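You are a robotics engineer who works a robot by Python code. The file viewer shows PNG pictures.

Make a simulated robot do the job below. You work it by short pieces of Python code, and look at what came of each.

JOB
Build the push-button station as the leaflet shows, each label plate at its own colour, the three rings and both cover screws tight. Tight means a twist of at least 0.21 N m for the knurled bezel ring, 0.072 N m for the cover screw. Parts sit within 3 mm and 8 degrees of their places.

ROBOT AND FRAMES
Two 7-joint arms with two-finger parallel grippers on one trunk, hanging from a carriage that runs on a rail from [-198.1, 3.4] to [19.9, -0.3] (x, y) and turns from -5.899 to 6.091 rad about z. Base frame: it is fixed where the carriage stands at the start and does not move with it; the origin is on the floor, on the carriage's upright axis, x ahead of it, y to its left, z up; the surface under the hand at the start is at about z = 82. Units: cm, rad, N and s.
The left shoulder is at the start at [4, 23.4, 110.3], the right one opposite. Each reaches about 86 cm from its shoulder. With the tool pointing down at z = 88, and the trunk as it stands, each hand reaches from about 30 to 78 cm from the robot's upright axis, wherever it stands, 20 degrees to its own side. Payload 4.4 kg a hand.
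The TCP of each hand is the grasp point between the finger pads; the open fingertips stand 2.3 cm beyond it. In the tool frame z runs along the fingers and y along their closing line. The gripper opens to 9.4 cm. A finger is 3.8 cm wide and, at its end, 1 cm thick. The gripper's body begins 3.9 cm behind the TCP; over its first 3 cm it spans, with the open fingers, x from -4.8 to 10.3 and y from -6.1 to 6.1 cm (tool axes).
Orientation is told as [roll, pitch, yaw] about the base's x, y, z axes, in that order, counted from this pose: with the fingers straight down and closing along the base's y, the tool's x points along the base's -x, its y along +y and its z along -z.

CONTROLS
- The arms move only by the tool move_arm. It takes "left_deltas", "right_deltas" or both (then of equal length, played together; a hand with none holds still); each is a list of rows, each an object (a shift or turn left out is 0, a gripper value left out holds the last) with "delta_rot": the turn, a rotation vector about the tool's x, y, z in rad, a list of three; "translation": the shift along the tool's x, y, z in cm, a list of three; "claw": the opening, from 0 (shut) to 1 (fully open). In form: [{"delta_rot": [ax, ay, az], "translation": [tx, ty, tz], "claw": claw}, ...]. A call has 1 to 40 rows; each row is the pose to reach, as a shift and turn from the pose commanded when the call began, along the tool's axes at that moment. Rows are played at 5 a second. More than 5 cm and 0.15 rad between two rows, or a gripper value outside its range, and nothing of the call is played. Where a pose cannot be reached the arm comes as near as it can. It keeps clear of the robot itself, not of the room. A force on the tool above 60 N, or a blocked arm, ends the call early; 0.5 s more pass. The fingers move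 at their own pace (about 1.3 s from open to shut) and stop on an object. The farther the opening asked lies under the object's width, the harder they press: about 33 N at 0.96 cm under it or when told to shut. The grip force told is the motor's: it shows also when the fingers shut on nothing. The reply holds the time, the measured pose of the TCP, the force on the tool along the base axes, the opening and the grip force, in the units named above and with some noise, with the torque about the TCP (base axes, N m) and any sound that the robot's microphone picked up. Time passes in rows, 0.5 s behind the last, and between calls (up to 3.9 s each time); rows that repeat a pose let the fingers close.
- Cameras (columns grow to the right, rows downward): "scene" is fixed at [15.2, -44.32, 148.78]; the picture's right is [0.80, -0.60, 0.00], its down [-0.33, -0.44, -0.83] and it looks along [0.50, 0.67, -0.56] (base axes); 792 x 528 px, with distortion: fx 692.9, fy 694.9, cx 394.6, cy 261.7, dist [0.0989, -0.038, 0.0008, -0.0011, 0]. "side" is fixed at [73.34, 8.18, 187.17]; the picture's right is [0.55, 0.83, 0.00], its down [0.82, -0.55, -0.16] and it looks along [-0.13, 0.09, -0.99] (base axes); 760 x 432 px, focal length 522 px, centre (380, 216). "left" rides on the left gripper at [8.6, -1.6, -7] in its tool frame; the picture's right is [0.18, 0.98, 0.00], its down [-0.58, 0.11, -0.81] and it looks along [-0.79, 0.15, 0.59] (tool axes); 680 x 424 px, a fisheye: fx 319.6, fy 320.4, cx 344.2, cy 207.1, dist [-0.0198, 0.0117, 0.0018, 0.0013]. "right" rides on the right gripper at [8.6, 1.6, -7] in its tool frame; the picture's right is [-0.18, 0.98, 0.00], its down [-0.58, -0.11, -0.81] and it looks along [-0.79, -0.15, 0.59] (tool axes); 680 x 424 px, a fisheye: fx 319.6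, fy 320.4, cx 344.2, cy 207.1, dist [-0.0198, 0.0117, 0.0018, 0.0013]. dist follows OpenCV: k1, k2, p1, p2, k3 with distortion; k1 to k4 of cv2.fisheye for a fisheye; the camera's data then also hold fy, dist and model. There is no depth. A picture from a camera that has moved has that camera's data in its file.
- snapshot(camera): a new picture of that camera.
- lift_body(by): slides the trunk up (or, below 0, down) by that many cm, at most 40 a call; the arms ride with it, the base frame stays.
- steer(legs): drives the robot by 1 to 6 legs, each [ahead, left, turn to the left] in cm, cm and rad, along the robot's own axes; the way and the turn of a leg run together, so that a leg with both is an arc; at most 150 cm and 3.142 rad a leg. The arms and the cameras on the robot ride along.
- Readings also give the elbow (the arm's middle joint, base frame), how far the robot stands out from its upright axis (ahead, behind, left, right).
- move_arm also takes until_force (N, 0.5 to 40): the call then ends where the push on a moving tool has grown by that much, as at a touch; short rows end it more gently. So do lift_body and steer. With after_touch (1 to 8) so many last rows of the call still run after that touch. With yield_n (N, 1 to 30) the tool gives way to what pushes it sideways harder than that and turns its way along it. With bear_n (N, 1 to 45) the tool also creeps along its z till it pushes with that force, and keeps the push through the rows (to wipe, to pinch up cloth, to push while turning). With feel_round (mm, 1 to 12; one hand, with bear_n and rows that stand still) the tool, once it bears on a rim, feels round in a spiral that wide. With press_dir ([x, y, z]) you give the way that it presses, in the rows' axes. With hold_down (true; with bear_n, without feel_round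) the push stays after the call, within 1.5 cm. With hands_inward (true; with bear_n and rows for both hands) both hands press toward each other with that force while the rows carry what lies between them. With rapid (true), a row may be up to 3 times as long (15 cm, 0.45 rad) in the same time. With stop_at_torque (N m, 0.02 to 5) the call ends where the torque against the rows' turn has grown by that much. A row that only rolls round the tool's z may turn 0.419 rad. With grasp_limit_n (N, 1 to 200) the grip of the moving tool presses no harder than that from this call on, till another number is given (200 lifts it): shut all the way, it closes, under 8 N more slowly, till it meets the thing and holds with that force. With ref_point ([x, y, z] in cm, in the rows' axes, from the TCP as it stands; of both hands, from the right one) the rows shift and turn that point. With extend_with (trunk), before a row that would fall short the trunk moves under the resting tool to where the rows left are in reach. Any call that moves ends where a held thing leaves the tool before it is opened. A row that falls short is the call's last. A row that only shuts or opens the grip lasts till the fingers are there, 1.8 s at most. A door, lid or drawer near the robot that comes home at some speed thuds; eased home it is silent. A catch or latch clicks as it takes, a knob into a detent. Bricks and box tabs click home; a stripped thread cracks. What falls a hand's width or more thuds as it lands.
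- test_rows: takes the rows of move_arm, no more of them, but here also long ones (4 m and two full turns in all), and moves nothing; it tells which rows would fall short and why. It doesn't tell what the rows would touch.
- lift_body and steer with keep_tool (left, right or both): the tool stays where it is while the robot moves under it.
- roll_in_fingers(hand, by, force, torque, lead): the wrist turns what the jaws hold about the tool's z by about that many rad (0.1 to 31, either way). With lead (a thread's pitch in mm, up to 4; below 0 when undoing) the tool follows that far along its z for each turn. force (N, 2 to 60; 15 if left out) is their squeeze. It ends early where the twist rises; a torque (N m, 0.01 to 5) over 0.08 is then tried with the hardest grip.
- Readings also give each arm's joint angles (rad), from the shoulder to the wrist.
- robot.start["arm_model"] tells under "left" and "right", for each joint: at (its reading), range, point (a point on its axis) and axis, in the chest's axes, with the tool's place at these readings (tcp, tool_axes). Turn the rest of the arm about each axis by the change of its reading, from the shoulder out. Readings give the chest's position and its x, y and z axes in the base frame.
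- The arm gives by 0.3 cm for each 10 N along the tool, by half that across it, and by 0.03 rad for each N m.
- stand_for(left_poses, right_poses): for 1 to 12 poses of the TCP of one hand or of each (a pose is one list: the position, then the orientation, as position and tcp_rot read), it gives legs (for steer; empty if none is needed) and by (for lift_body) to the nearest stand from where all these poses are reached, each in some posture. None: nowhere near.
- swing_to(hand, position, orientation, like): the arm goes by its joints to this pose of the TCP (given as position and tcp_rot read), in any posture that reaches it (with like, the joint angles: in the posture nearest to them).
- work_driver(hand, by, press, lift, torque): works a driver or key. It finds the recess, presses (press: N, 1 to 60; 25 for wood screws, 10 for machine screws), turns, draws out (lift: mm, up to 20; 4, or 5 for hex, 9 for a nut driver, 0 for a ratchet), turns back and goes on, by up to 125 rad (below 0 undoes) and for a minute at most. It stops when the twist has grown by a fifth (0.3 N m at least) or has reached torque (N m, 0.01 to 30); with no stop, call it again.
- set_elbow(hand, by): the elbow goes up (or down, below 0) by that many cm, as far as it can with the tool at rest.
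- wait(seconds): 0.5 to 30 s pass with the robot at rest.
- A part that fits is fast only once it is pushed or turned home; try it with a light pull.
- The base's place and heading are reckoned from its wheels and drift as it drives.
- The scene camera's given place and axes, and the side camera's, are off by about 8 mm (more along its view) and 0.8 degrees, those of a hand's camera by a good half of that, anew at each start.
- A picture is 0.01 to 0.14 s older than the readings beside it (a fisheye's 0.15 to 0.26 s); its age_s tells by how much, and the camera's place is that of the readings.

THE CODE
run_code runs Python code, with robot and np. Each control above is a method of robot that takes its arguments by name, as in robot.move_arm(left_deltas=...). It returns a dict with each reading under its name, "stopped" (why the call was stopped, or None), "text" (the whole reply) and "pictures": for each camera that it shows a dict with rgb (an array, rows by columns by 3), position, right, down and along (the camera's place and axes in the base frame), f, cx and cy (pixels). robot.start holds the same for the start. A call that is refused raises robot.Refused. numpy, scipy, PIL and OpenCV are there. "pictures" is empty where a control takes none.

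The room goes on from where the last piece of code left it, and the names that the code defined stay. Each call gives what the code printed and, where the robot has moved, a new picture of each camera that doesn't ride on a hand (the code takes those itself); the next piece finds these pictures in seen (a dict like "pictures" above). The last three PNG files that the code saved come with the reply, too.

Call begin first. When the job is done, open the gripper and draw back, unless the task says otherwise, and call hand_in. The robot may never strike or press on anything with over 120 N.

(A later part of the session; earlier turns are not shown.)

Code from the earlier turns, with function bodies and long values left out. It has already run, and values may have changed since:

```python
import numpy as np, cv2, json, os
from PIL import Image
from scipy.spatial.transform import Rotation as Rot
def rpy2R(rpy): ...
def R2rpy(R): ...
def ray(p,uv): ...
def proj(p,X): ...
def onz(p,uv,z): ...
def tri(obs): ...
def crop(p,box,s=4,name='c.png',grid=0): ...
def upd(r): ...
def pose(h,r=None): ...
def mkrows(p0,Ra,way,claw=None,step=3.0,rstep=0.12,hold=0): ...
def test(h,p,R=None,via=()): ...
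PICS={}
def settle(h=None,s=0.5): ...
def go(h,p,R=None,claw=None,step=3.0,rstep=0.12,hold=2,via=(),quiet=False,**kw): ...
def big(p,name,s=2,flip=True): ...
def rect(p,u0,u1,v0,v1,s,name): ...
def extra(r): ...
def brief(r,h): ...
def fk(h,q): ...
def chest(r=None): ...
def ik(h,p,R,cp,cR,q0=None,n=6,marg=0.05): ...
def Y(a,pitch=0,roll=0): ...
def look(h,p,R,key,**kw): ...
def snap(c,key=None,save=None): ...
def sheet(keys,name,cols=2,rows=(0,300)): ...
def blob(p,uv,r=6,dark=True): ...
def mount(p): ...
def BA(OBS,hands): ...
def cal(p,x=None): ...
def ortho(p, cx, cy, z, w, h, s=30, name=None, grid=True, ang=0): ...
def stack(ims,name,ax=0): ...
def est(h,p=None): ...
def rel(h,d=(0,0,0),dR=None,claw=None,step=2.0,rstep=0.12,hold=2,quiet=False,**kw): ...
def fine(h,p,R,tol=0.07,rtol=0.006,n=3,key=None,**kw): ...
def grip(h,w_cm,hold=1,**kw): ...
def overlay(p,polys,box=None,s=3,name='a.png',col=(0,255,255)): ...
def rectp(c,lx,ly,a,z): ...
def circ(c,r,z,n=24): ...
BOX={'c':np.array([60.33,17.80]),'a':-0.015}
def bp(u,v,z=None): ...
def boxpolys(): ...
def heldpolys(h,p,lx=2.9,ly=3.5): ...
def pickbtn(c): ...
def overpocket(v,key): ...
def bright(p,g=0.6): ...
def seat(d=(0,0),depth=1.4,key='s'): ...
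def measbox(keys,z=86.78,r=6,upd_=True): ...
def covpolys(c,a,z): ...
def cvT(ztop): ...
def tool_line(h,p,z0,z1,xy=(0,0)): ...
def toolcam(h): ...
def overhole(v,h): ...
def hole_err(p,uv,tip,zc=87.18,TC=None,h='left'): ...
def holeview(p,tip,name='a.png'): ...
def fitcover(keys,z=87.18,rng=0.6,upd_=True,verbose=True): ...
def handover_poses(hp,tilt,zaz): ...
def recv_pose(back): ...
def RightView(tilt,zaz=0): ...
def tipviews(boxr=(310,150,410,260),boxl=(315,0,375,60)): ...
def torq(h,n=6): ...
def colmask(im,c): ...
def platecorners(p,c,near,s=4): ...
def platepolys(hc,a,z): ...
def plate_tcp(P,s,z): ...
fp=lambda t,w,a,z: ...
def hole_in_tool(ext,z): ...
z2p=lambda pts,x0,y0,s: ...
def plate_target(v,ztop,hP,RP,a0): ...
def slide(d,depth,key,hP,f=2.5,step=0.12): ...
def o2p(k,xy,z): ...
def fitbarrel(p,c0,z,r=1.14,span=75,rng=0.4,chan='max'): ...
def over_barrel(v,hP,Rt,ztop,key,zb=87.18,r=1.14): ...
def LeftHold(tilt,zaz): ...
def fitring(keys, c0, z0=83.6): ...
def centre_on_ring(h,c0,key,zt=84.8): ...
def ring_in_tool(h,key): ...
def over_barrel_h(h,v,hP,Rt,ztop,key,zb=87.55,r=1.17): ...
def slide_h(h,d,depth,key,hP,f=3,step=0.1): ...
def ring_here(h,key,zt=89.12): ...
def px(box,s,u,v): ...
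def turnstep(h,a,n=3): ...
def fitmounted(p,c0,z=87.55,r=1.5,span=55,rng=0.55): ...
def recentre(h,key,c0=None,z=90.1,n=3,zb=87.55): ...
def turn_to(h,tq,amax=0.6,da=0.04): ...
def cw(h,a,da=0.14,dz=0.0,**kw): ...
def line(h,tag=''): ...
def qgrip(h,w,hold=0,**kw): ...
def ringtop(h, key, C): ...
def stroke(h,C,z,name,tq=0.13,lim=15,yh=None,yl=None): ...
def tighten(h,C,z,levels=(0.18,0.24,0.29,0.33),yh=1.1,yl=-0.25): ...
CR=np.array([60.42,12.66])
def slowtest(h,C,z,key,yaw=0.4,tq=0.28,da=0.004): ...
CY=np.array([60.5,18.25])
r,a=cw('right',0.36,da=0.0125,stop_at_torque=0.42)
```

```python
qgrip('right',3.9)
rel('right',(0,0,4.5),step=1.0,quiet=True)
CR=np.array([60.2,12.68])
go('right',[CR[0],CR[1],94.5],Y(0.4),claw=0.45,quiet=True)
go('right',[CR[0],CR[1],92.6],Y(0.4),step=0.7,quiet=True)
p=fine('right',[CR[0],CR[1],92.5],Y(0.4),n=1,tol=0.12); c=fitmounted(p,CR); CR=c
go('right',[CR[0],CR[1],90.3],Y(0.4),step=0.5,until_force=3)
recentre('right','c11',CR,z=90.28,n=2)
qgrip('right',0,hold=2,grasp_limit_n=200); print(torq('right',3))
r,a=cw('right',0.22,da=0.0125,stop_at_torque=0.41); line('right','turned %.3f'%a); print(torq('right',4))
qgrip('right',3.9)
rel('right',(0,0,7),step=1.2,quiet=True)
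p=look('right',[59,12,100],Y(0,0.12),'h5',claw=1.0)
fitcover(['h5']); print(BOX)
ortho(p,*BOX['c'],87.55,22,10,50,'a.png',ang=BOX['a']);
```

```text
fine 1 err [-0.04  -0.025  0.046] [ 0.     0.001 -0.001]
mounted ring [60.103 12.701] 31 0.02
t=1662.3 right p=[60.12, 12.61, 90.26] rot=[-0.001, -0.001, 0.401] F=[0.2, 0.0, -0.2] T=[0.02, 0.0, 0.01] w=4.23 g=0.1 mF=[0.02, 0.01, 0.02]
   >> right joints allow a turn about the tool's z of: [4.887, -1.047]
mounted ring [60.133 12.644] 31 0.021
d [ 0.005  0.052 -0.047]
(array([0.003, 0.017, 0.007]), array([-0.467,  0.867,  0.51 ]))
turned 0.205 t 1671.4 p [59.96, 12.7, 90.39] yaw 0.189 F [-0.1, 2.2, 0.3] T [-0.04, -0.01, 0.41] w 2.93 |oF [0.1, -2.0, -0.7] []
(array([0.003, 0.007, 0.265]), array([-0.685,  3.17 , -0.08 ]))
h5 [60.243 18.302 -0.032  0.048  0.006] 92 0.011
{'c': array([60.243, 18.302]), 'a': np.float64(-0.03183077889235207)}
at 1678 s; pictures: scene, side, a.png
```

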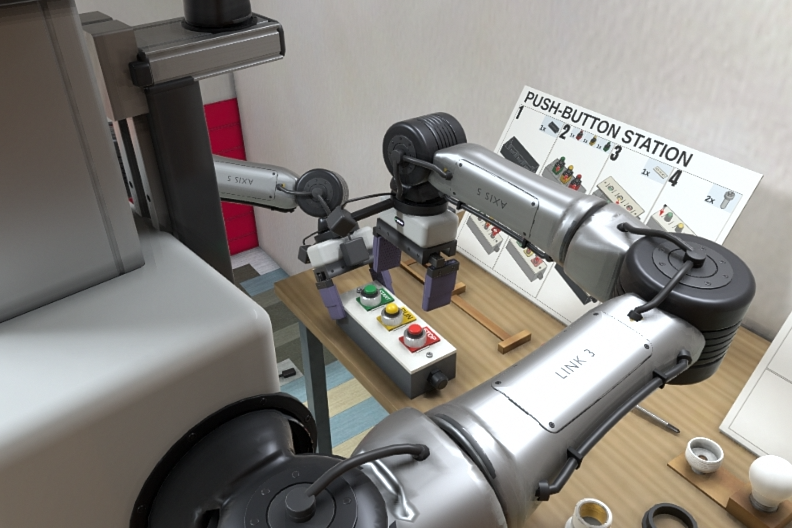

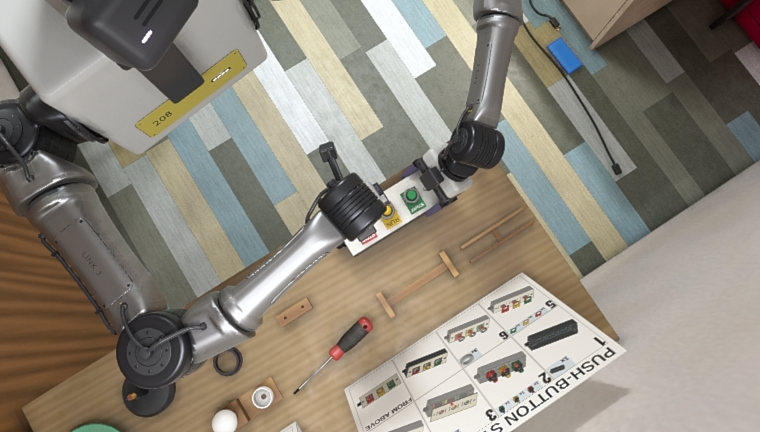

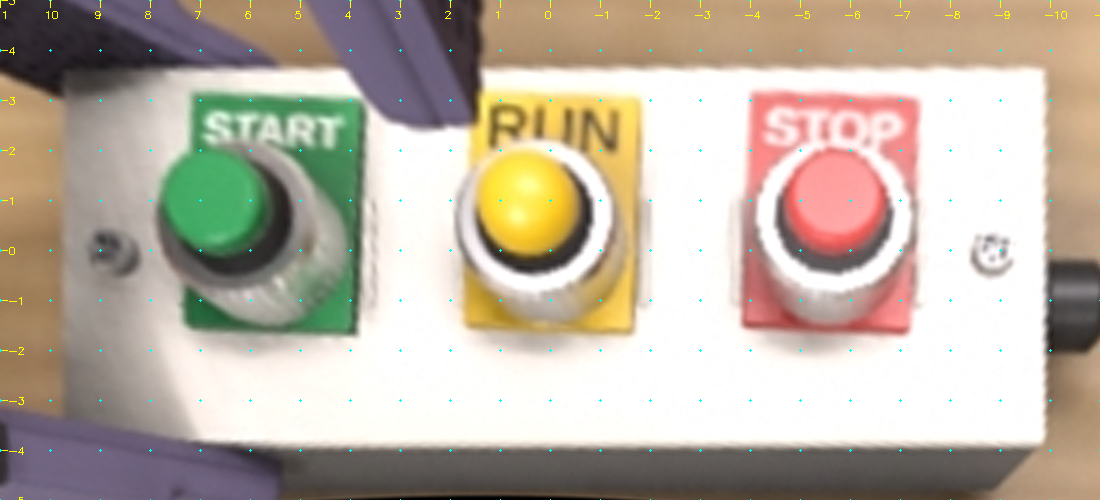

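```python
a=BOX['a']
grip('left',9.4,hold=1)
t,R=pose('left'); rel('left',-7*R[:,2],step=1.2,quiet=True)
go('left',bp(0,12,102),Y(4.55),rstep=0.14,quiet=True)
go('left',[60.5,29,102],Y(2.3),rstep=0.14,quiet=True)
go('left',[60.5,28,102],Y(0.4),rstep=0.14,claw=0.48)
RH2=Rot.from_euler('z',a).as_matrix()@Rot.from_euler('x',0.65).as_matrix()@Y(-np.pi/2); PH2=bp(0,-9.2,86.6); z2=RH2[:,2]; print(RH2.round(2))
go('right',bp(0,-13,100),Y(-np.pi/2+a),rstep=0.14,claw=1.0)
test('right',PH2,RH2,via=[(PH2-7*z2,RH2)])
p=look('right',PH2-7*z2,RH2,'k1')
c4=[bp(u,v,87.18) for u,v in((3.8,10),(-3.8,10),(-3.8,-10),(3.8,-10),(3.8,10))]
overlay(bright(p,0.9),[c4],None,2);
```

```text
t=1679.0 left p=[60.38, 27.4, 86.42] rot=[0.001, -0.607, -1.6] F=[-0.5, -0.6, 0.3] T=[0.01, -0.02, 0.02] w=9.37 g=0.1 mF=[-0.15, 0.0, 0.37]
   >> left joints allow a turn about the tool's z of: [5.061, -0.873]
t=1689.4 left p=[60.55, 27.89, 102.05] rot=[-0.001, 0.001, 0.4] F=[0.0, -0.1, -0.9] T=[0.01, 0.03, 0.0] w=4.56 g=0.0 mF=[0.07, 0.22, -0.52]
   >> left joints allow a turn about the tool's z of: [1.222, -4.712]
[[ 0.03  1.    0.02]
 [ 0.8  -0.03  0.6 ]
 [ 0.61  0.   -0.8 ]]
t=1692.4 right p=[59.87, 5.2, 100.2] rot=[-0.001, 0.003, -1.596] F=[0.1, -0.3, 0.1] T=[0.04, 0.0, 0.0] w=9.41 g=0.1 mF=[0.31, 0.17, 0.04]
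   >> right joints allow a turn about the tool's z of: [2.793, -3.142]
every row is in reach
at 1695 s; pictures: scene, side, a.png
```

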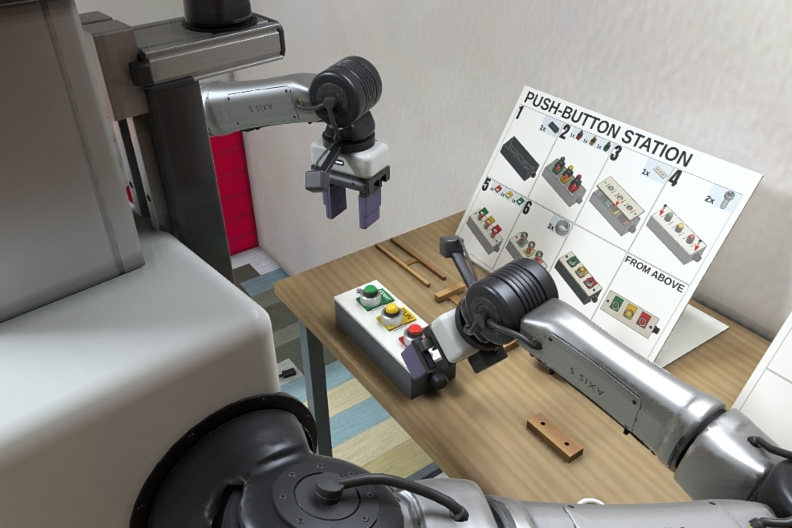

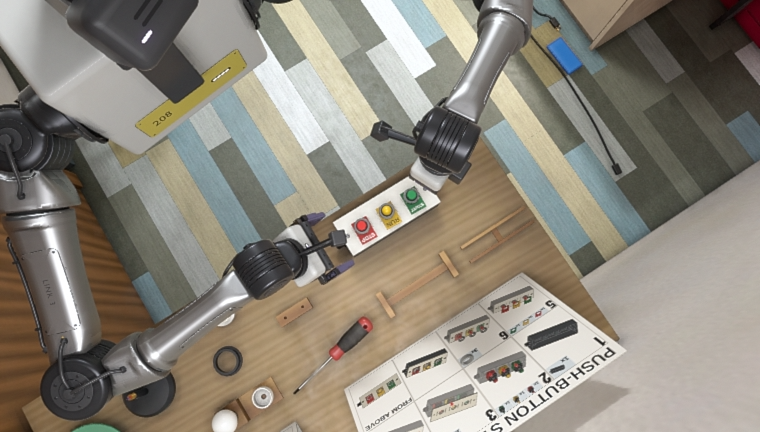

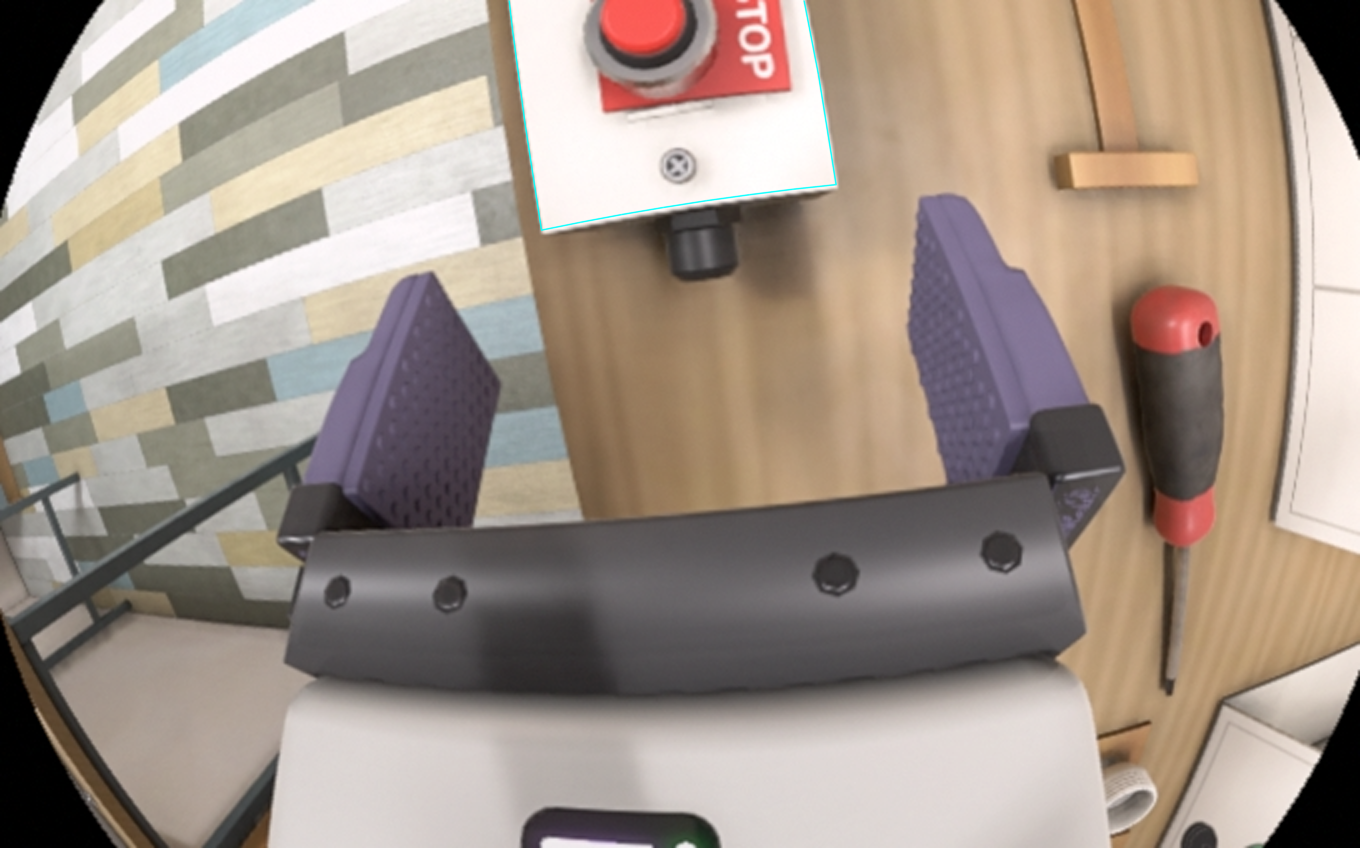

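```python
go('right',PH2,RH2,step=0.7,until_force=3)
grip('right',0,hold=2,grasp_limit_n=200)
g=bp(0,5.6); print(g)
go('left',[g[0],g[1],94.5],Y(0.4),quiet=True)
go('left',[g[0],g[1],92.6],Y(0.4),step=0.7,quiet=True)
p=fine('left',[g[0],g[1],92.5],Y(0.4),n=1,tol=0.12); CG=fitmounted(p,g)
Image.fromarray(p['rgb']).save('b.png')
overlay(bright(p,0.7),[circ(CG,1.5,87.55)],(260,50,430,220),5);
```

```text
t=1698.0 right p=[59.97, 9.06, 86.59] rot=[0.0, 0.648, -1.596] F=[0.0, 0.3, -0.2] T=[0.02, 0.01, 0.0] w=9.41 g=0.0 mF=[0.29, -0.17, -0.09]
   >> right joints allow a turn about the tool's z of: [3.665, -4.538]
t=1699.6 right p=[60.08, 9.05, 86.52] rot=[-0.002, 0.648, -1.598] F=[-0.8, 0.0, 1.2] T=[0.03, 0.0, 0.02] w=7.62 g=33.1 mF=[0.0, 0.07, 0.04]
   >> right joints allow a turn about the tool's z of: [3.665, -4.538]
[60.422 23.899]
fine 1 err [0.024 0.088 0.036] [-0.     0.009  0.007]
mounted ring [60.344 23.91 ] 31 0.011
at 1703 s; pictures: scene, side, b.png, a.png
```

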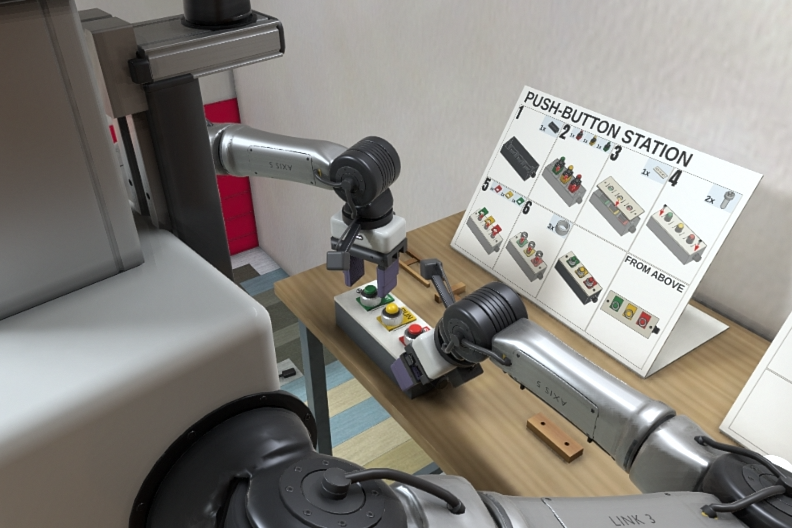

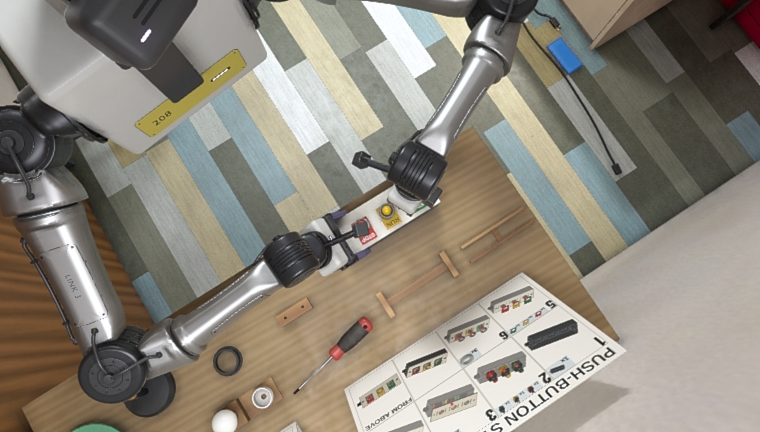

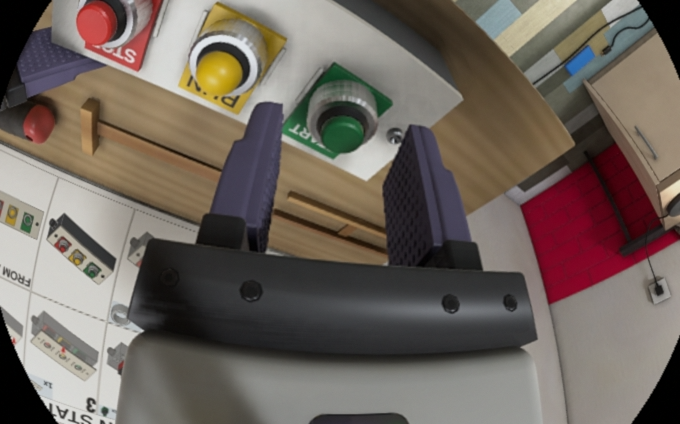

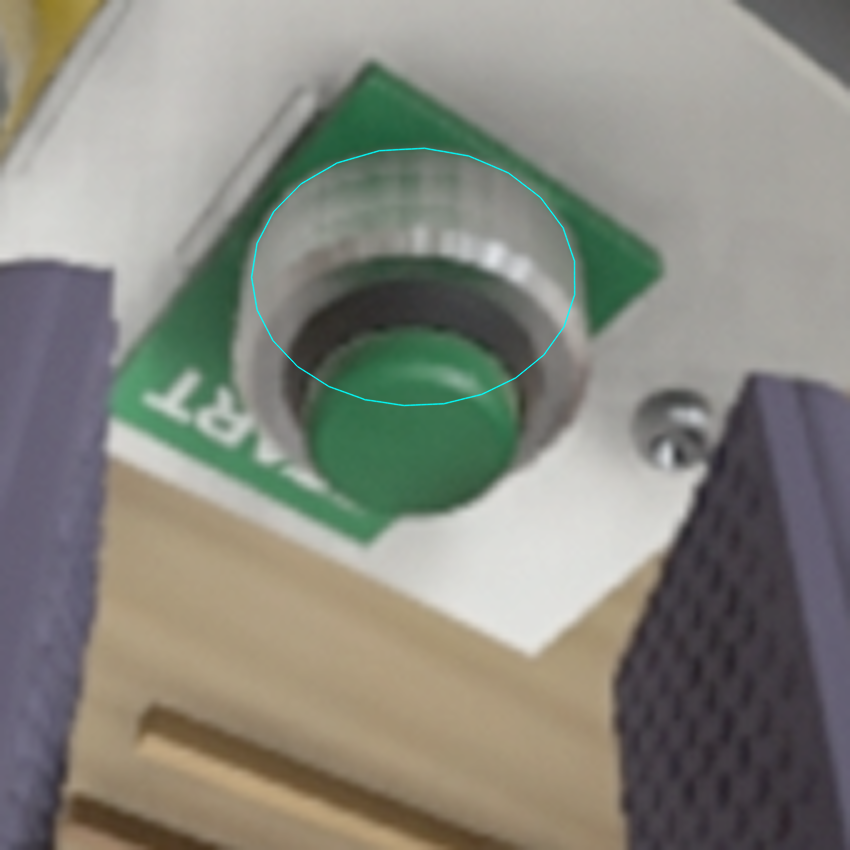

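```python
qgrip('left',4.0)
go('left',[CG[0],CG[1],90.3],Y(0.4),step=0.5,until_force=3)
slowtest('left',CG,90.28,'g20');
```

```text
t=1705.2 left p=[60.48, 23.89, 90.19] rot=[-0.001, 0.003, 0.401] F=[0.2, 0.0, -0.7] T=[-0.01, 0.01, -0.02] w=4.03 g=0.1 mF=[-0.32, -0.08, 0.0]
   >> left joints allow a turn about the tool's z of: [1.396, -4.712]
mounted ring [60.514 23.9  ] 31 0.017
d [ 0.252  0.149 -0.054]
mounted ring [60.475 23.953] 31 0.018
d [ 0.115  0.003 -0.059]
mounted ring [60.399 23.945] 31 0.011
d [-0.011  0.09  -0.04 ]
start [0.067 0.017 0.013] [-0.44  2.39  0.28]
slow turned 0.018 t 1714.7 p [60.61, 23.92, 90.33] yaw 0.383 F [-0.4, -0.5, -0.4] T [0.02, 0.01, -0.01] w 2.98 |oF [0.1, 1.2, -0.5] ['stopped in row 8 (left hand): the torque grew by the amount asked; the commanded pose is now the measured one']
at 1715 s; pictures: scene, side, a.png
```

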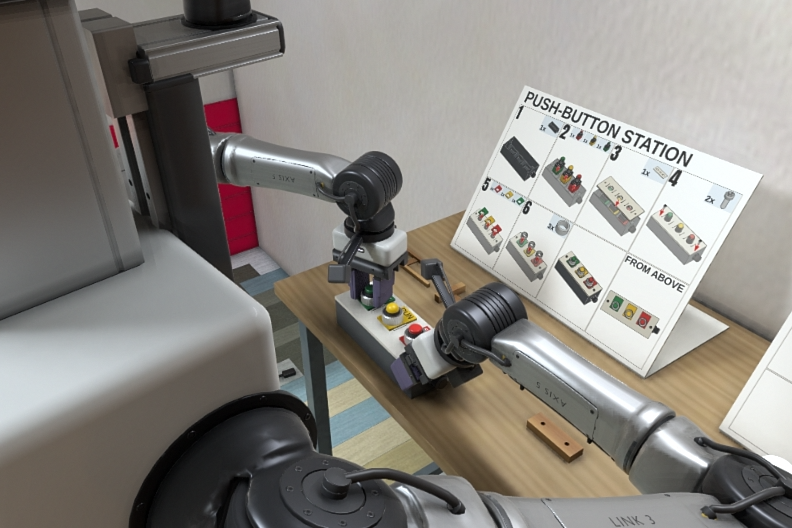

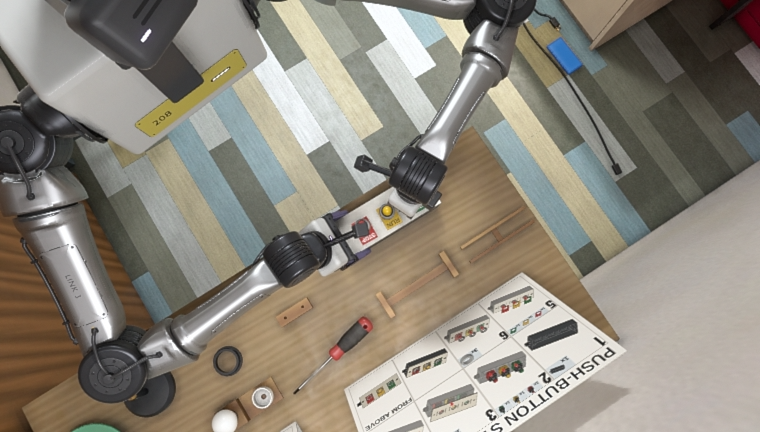

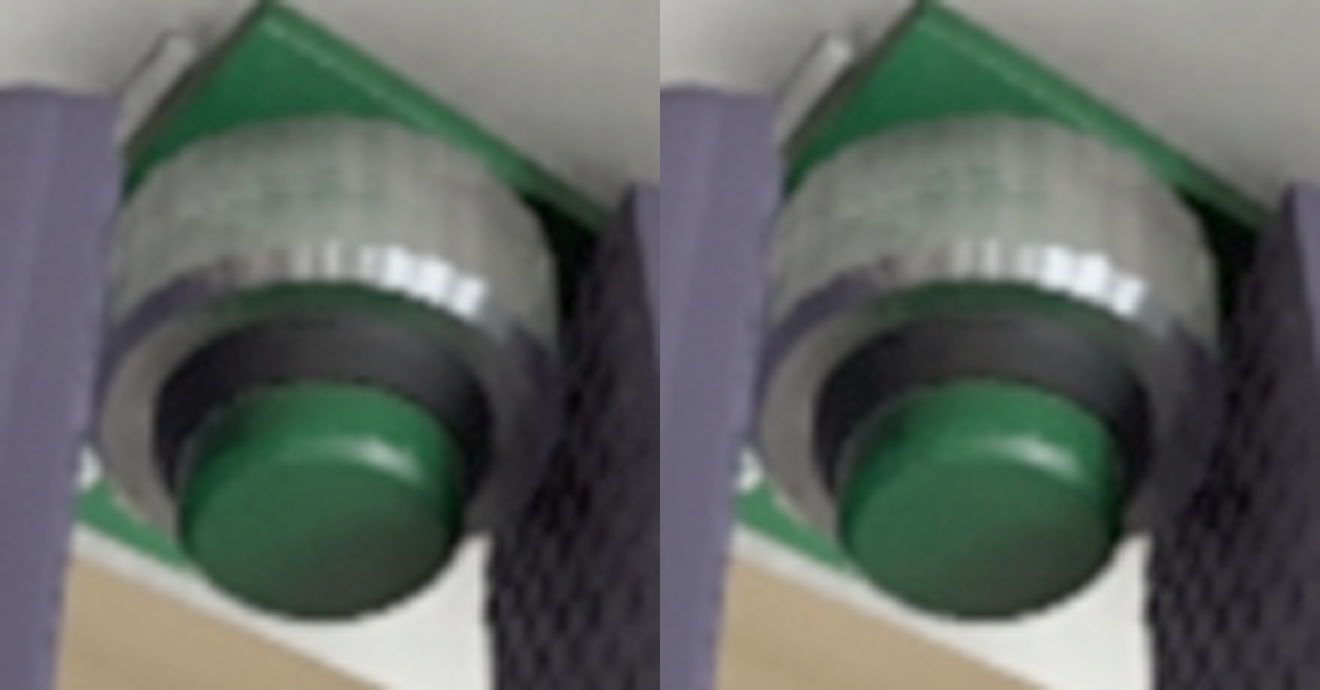

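```python
qgrip('left',4.0)
rel('left',(0,0,8),step=1.2,quiet=True)
go('left',[60.5,29,102],Y(0),claw=1.0,quiet=True)
grip('right',9.4,hold=1)
t,R=pose('right'); rel('right',-7*R[:,2],step=1.2,quiet=True)
go('right',bp(0,-15,101),Y(-np.pi/2),rstep=0.14,quiet=True)
go('right',[56,-10,103],Y(0),rstep=0.14,quiet=True)
p=look('left',[59,17.5,100],Y(0,0.12),'f1')
fitcover(['f1']); print(BOX)
ortho(p,*BOX['c'],87.55,22,10,50,'a.png',ang=BOX['a'])
test('left',[52.5,18.3,96.5],Y(0,-0.55))
```

```text
t=1719.8 right p=[60.09, 9.05, 86.51] rot=[-0.001, 0.652, -1.609] F=[0.0, 0.4, 0.7] T=[0.01, 0.0, 0.0] w=9.4 g=0.0 mF=[0.14, -0.3, -0.25]
   >> right joints allow a turn about the tool's z of: [3.665, -4.538]
f1 [60.339 18.298 -0.037  0.059  0.025] 111 0.009
{'c': array([60.339, 18.298]), 'a': np.float64(-0.036880141444889644)}
left hand would fall short: row 2 (row 2: joint 4 at its end (1 is at the shoulder); short by 1.8 cm and 0.14 rad; the last pose is in reach with the trunk moved by 15.0 cm; with extend_with the robot looks for a place from which the rows are in reach)
at 1728 s; pictures: scene, side, a.png
```

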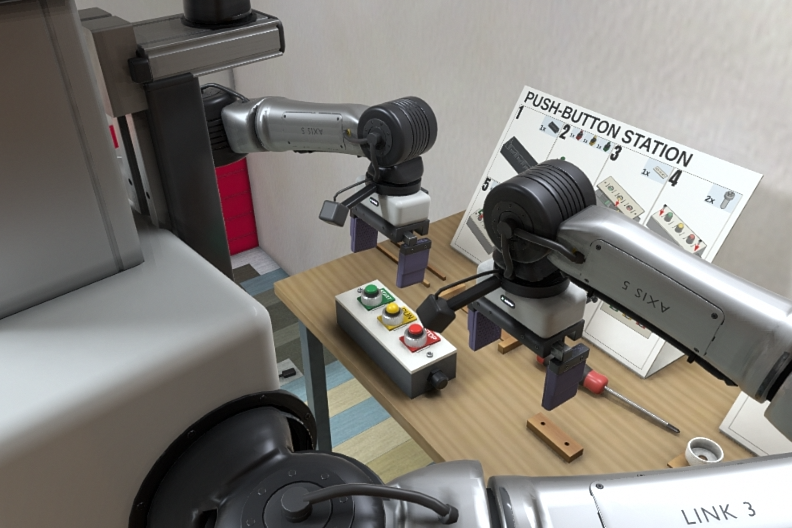

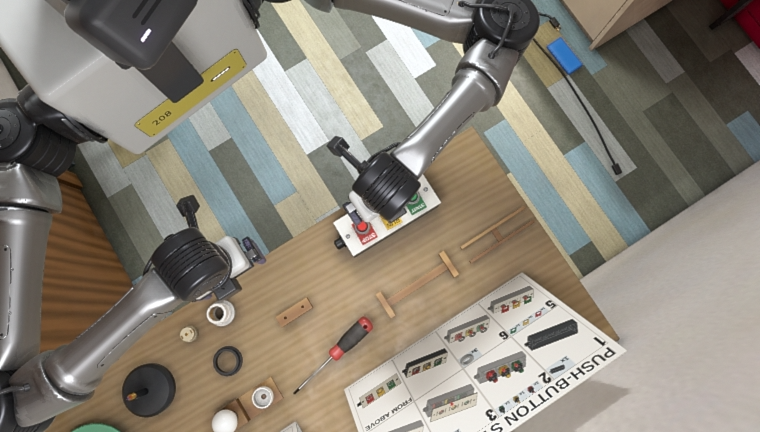

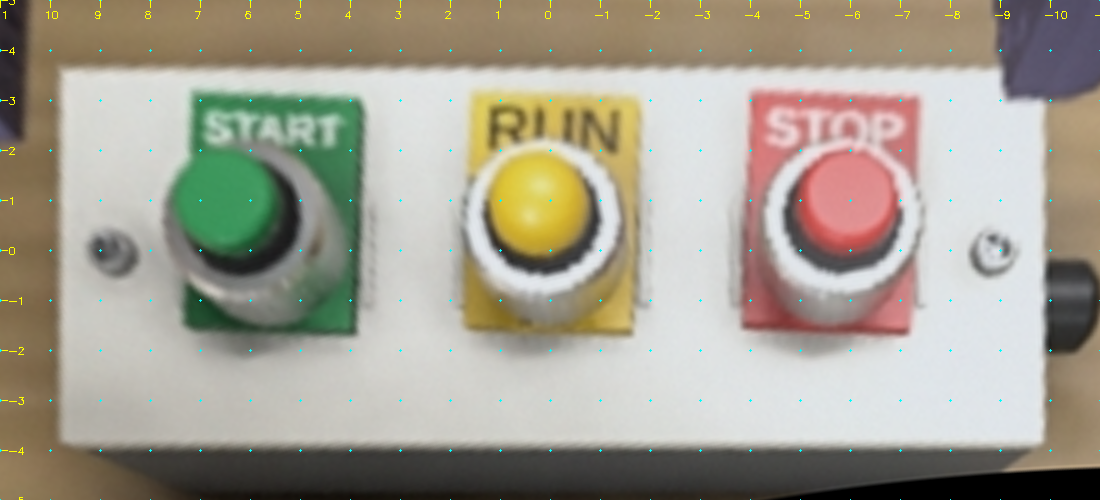

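```python
test('left',[62,18.3,95],Y(0,-0.4))
p=look('left',[62,18.3,95],Y(0,-0.4),'f2')
print(cal(p)['position'])
crop(bright(p,0.8),(130,0,560,190),3,'a.png');
```

```text
every row is in reach
[51.172 16.769 98.443]
at 1730 s; pictures: scene, side, a.png
```

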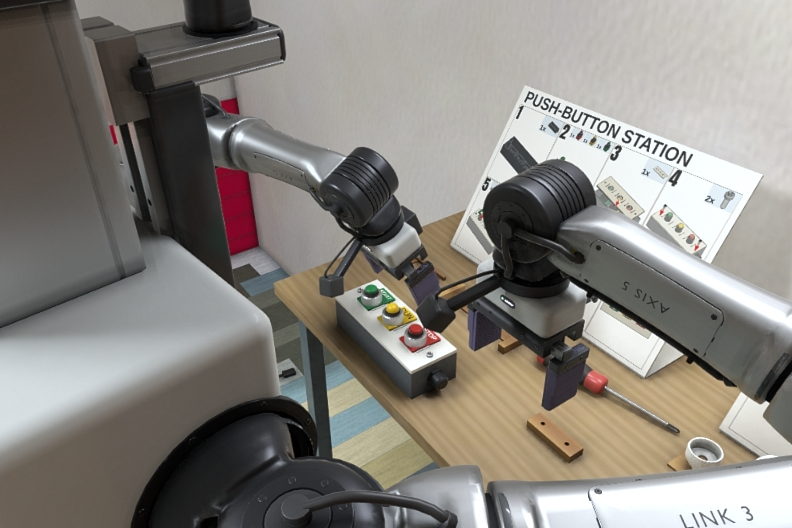

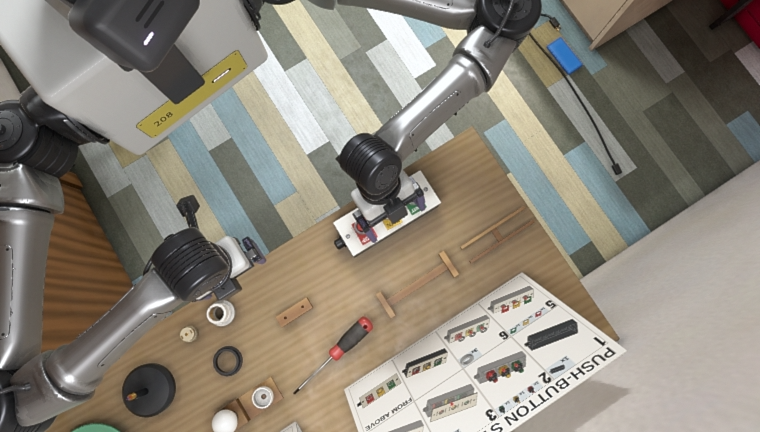

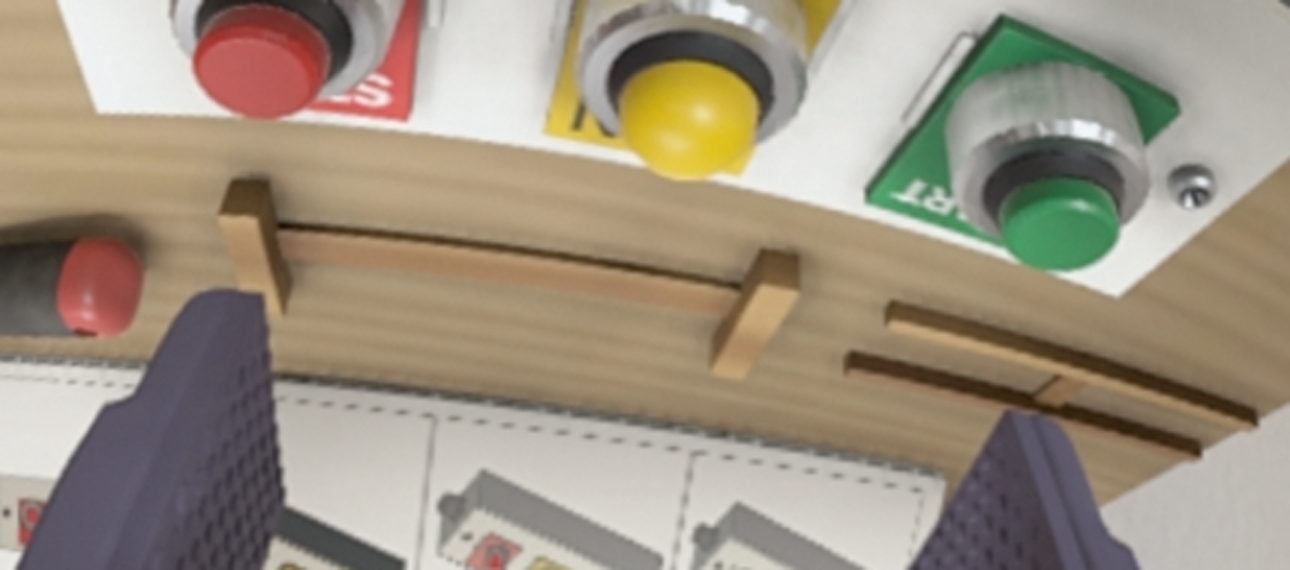

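```python
p=look('left',[55,18.3,94.5],Y(0,-0.15),'f3')
crop(bright(p,0.8),(130,10,560,240),3,'a.png')
go('left',[53,24,106],Y(0),claw=1.0,quiet=True)
go('left',[50,33,108],Y(0),claw=1.0)
go('right',[50,-16,108],Y(0),claw=1.0)
s0=robot.start['pictures']; s1=snap('side'); s2=snap('scene')
Image.fromarray(np.concatenate([cv2.resize(s0['side']['rgb'][100:,:700],None,fx=1.8,fy=1.8,interpolation=cv2.INTER_CUBIC),cv2.resize(s1['rgb'][100:,:700],None,fx=1.8,fy=1.8,interpolation=cv2.INTER_CUBIC)],0)).save('b.png')
Image.fromarray(cv2.resize(s2['rgb'][80:420,310:780],None,fx=3,fy=3,interpolation=cv2.INTER_CUBIC)).save('c.png')
```

```text
t=1734.5 left p=[49.71, 33.0, 108.15] rot=[0.0, 0.003, -0.001] F=[0.8, -0.8, -0.2] T=[-0.03, 0.0, 0.02] w=9.4 g=0.0 mF=[-0.42, 0.49, 0.06]
   >> left joints allow a turn about the tool's z of: [0.873, -5.061]
t=1735.9 right p=[50.07, -15.94, 108.0] rot=[-0.003, 0.006, 0.004] F=[0.1, -0.9, 0.6] T=[-0.01, -0.03, 0.03] w=9.4 g=0.1 mF=[-0.4, -0.13, -0.08]
   >> right joints allow a turn about the tool's z of: [4.538, -1.571]
at 1736 s; pictures: scene, side, a.png, b.png, c.png
```

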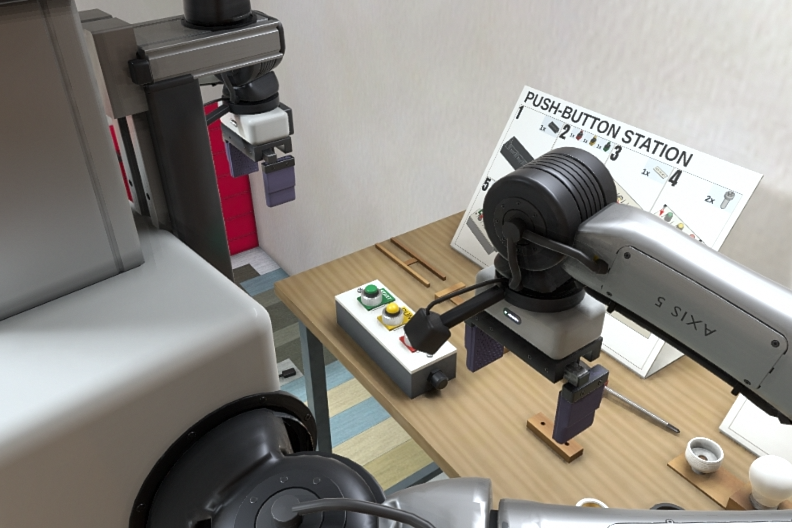

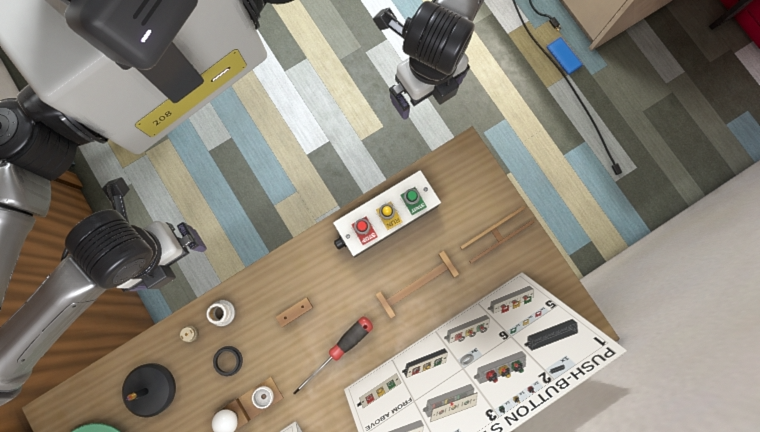

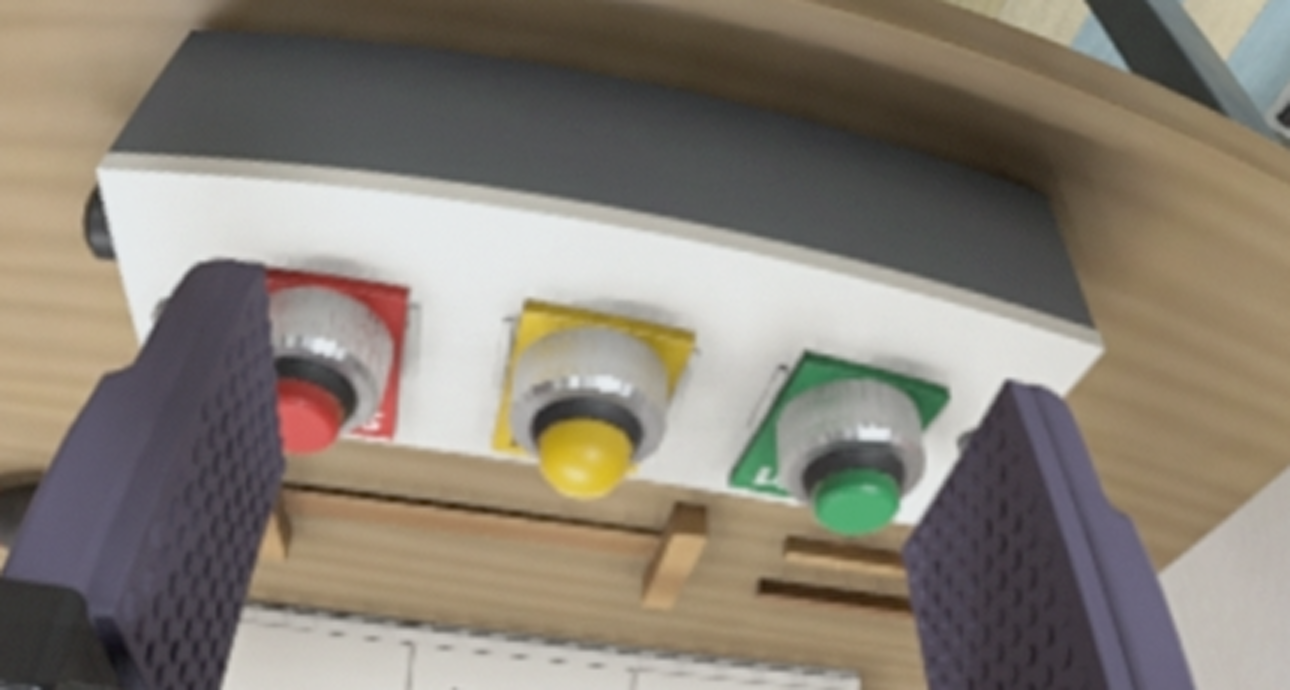

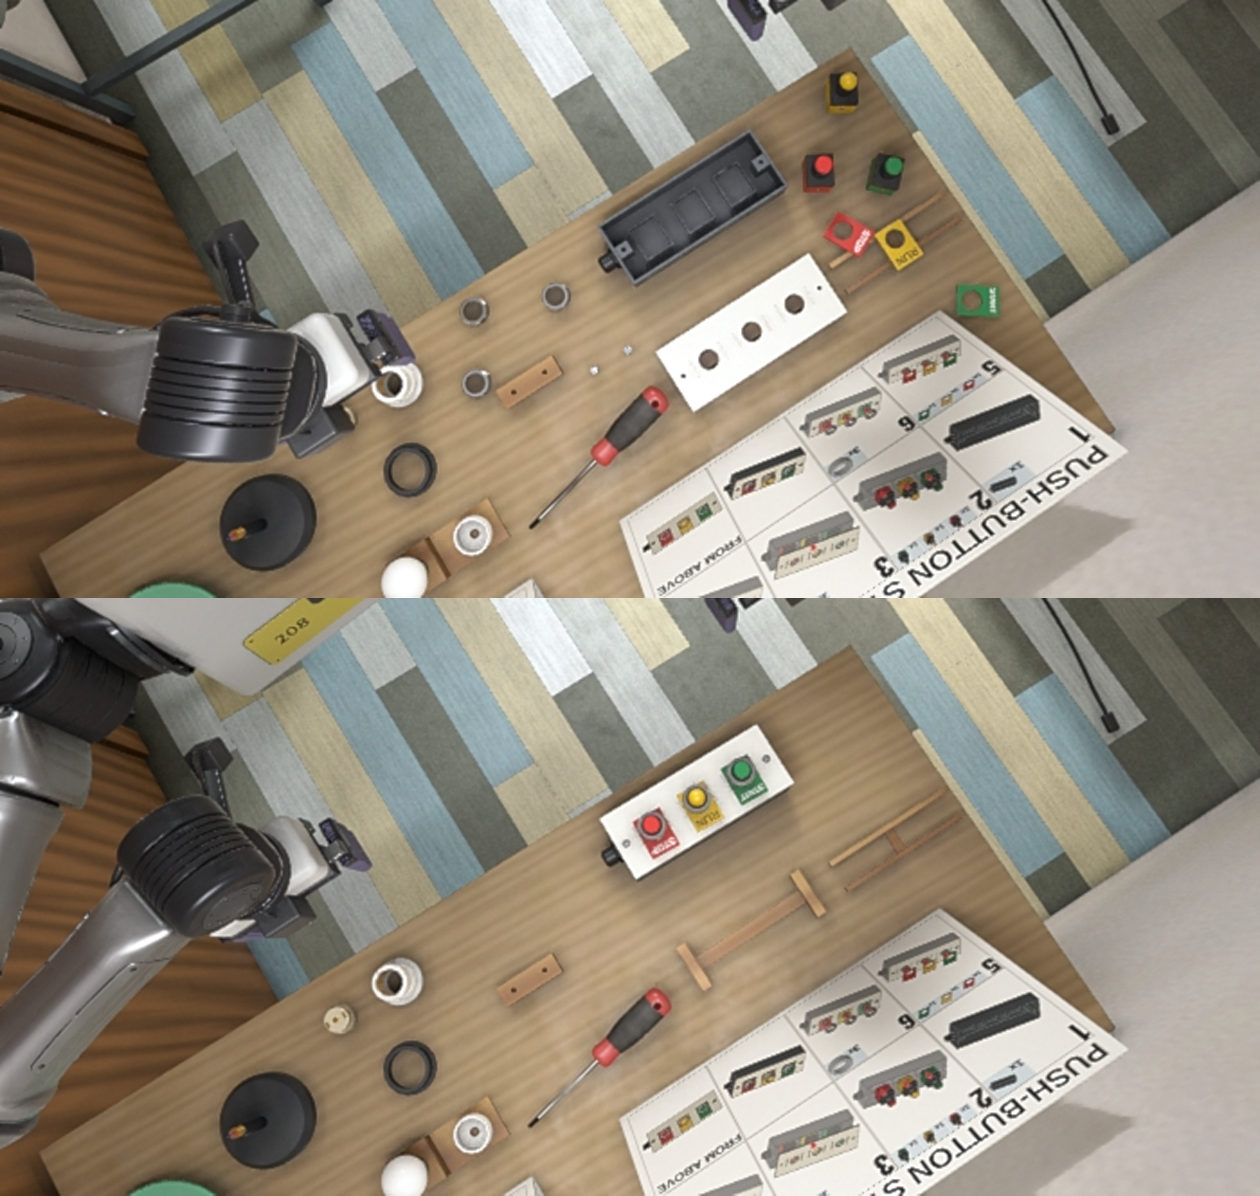

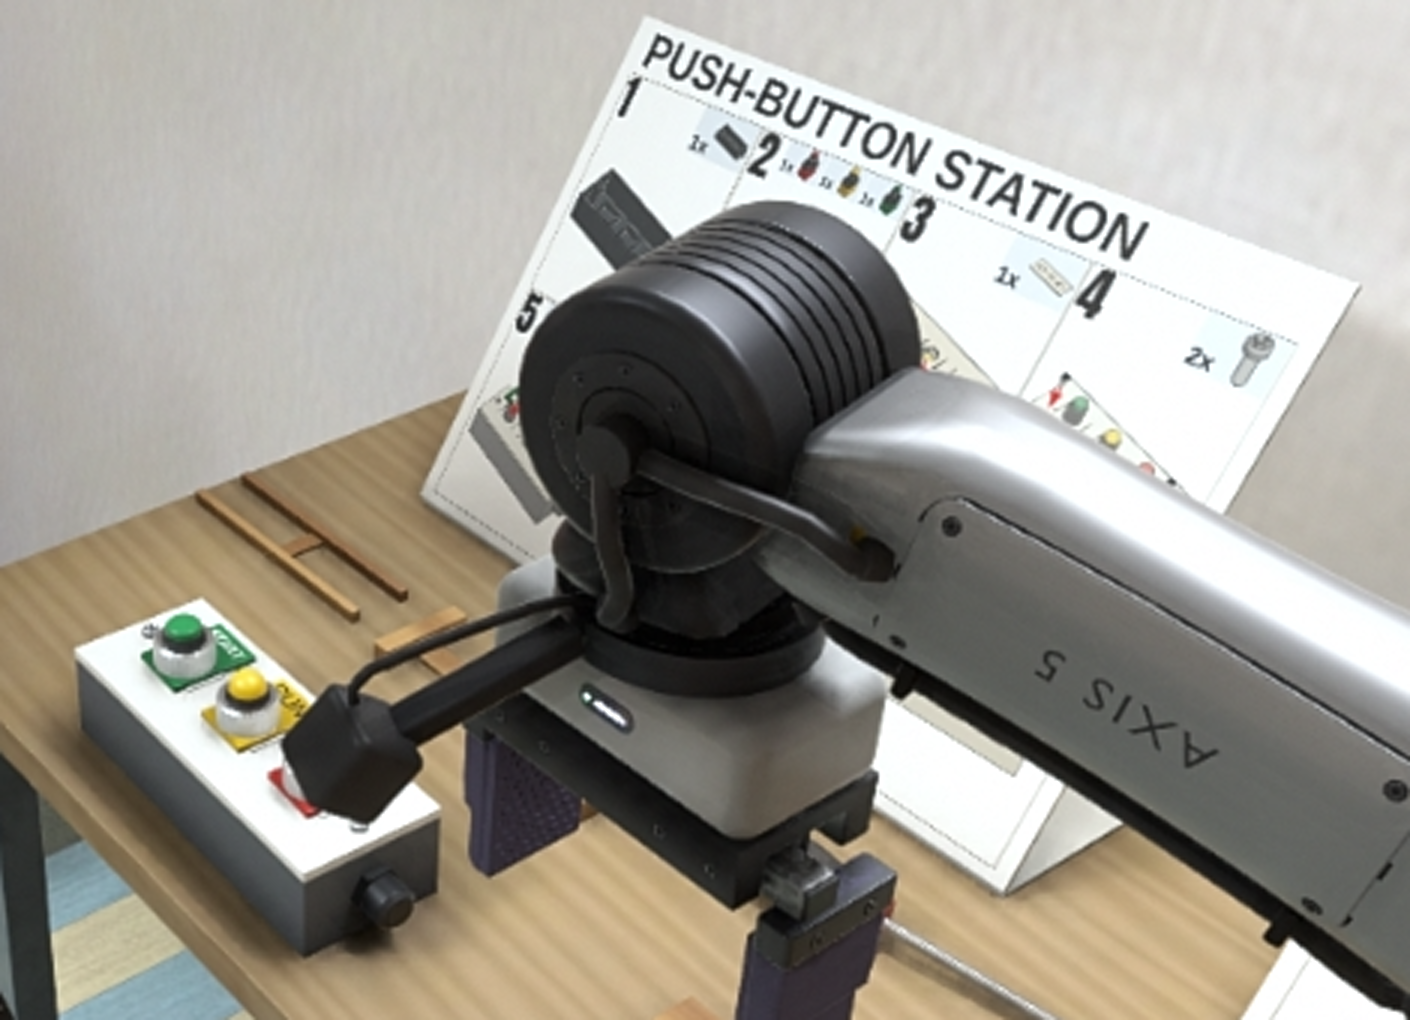

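Request:
hand_in()

```text
Handed in.
```

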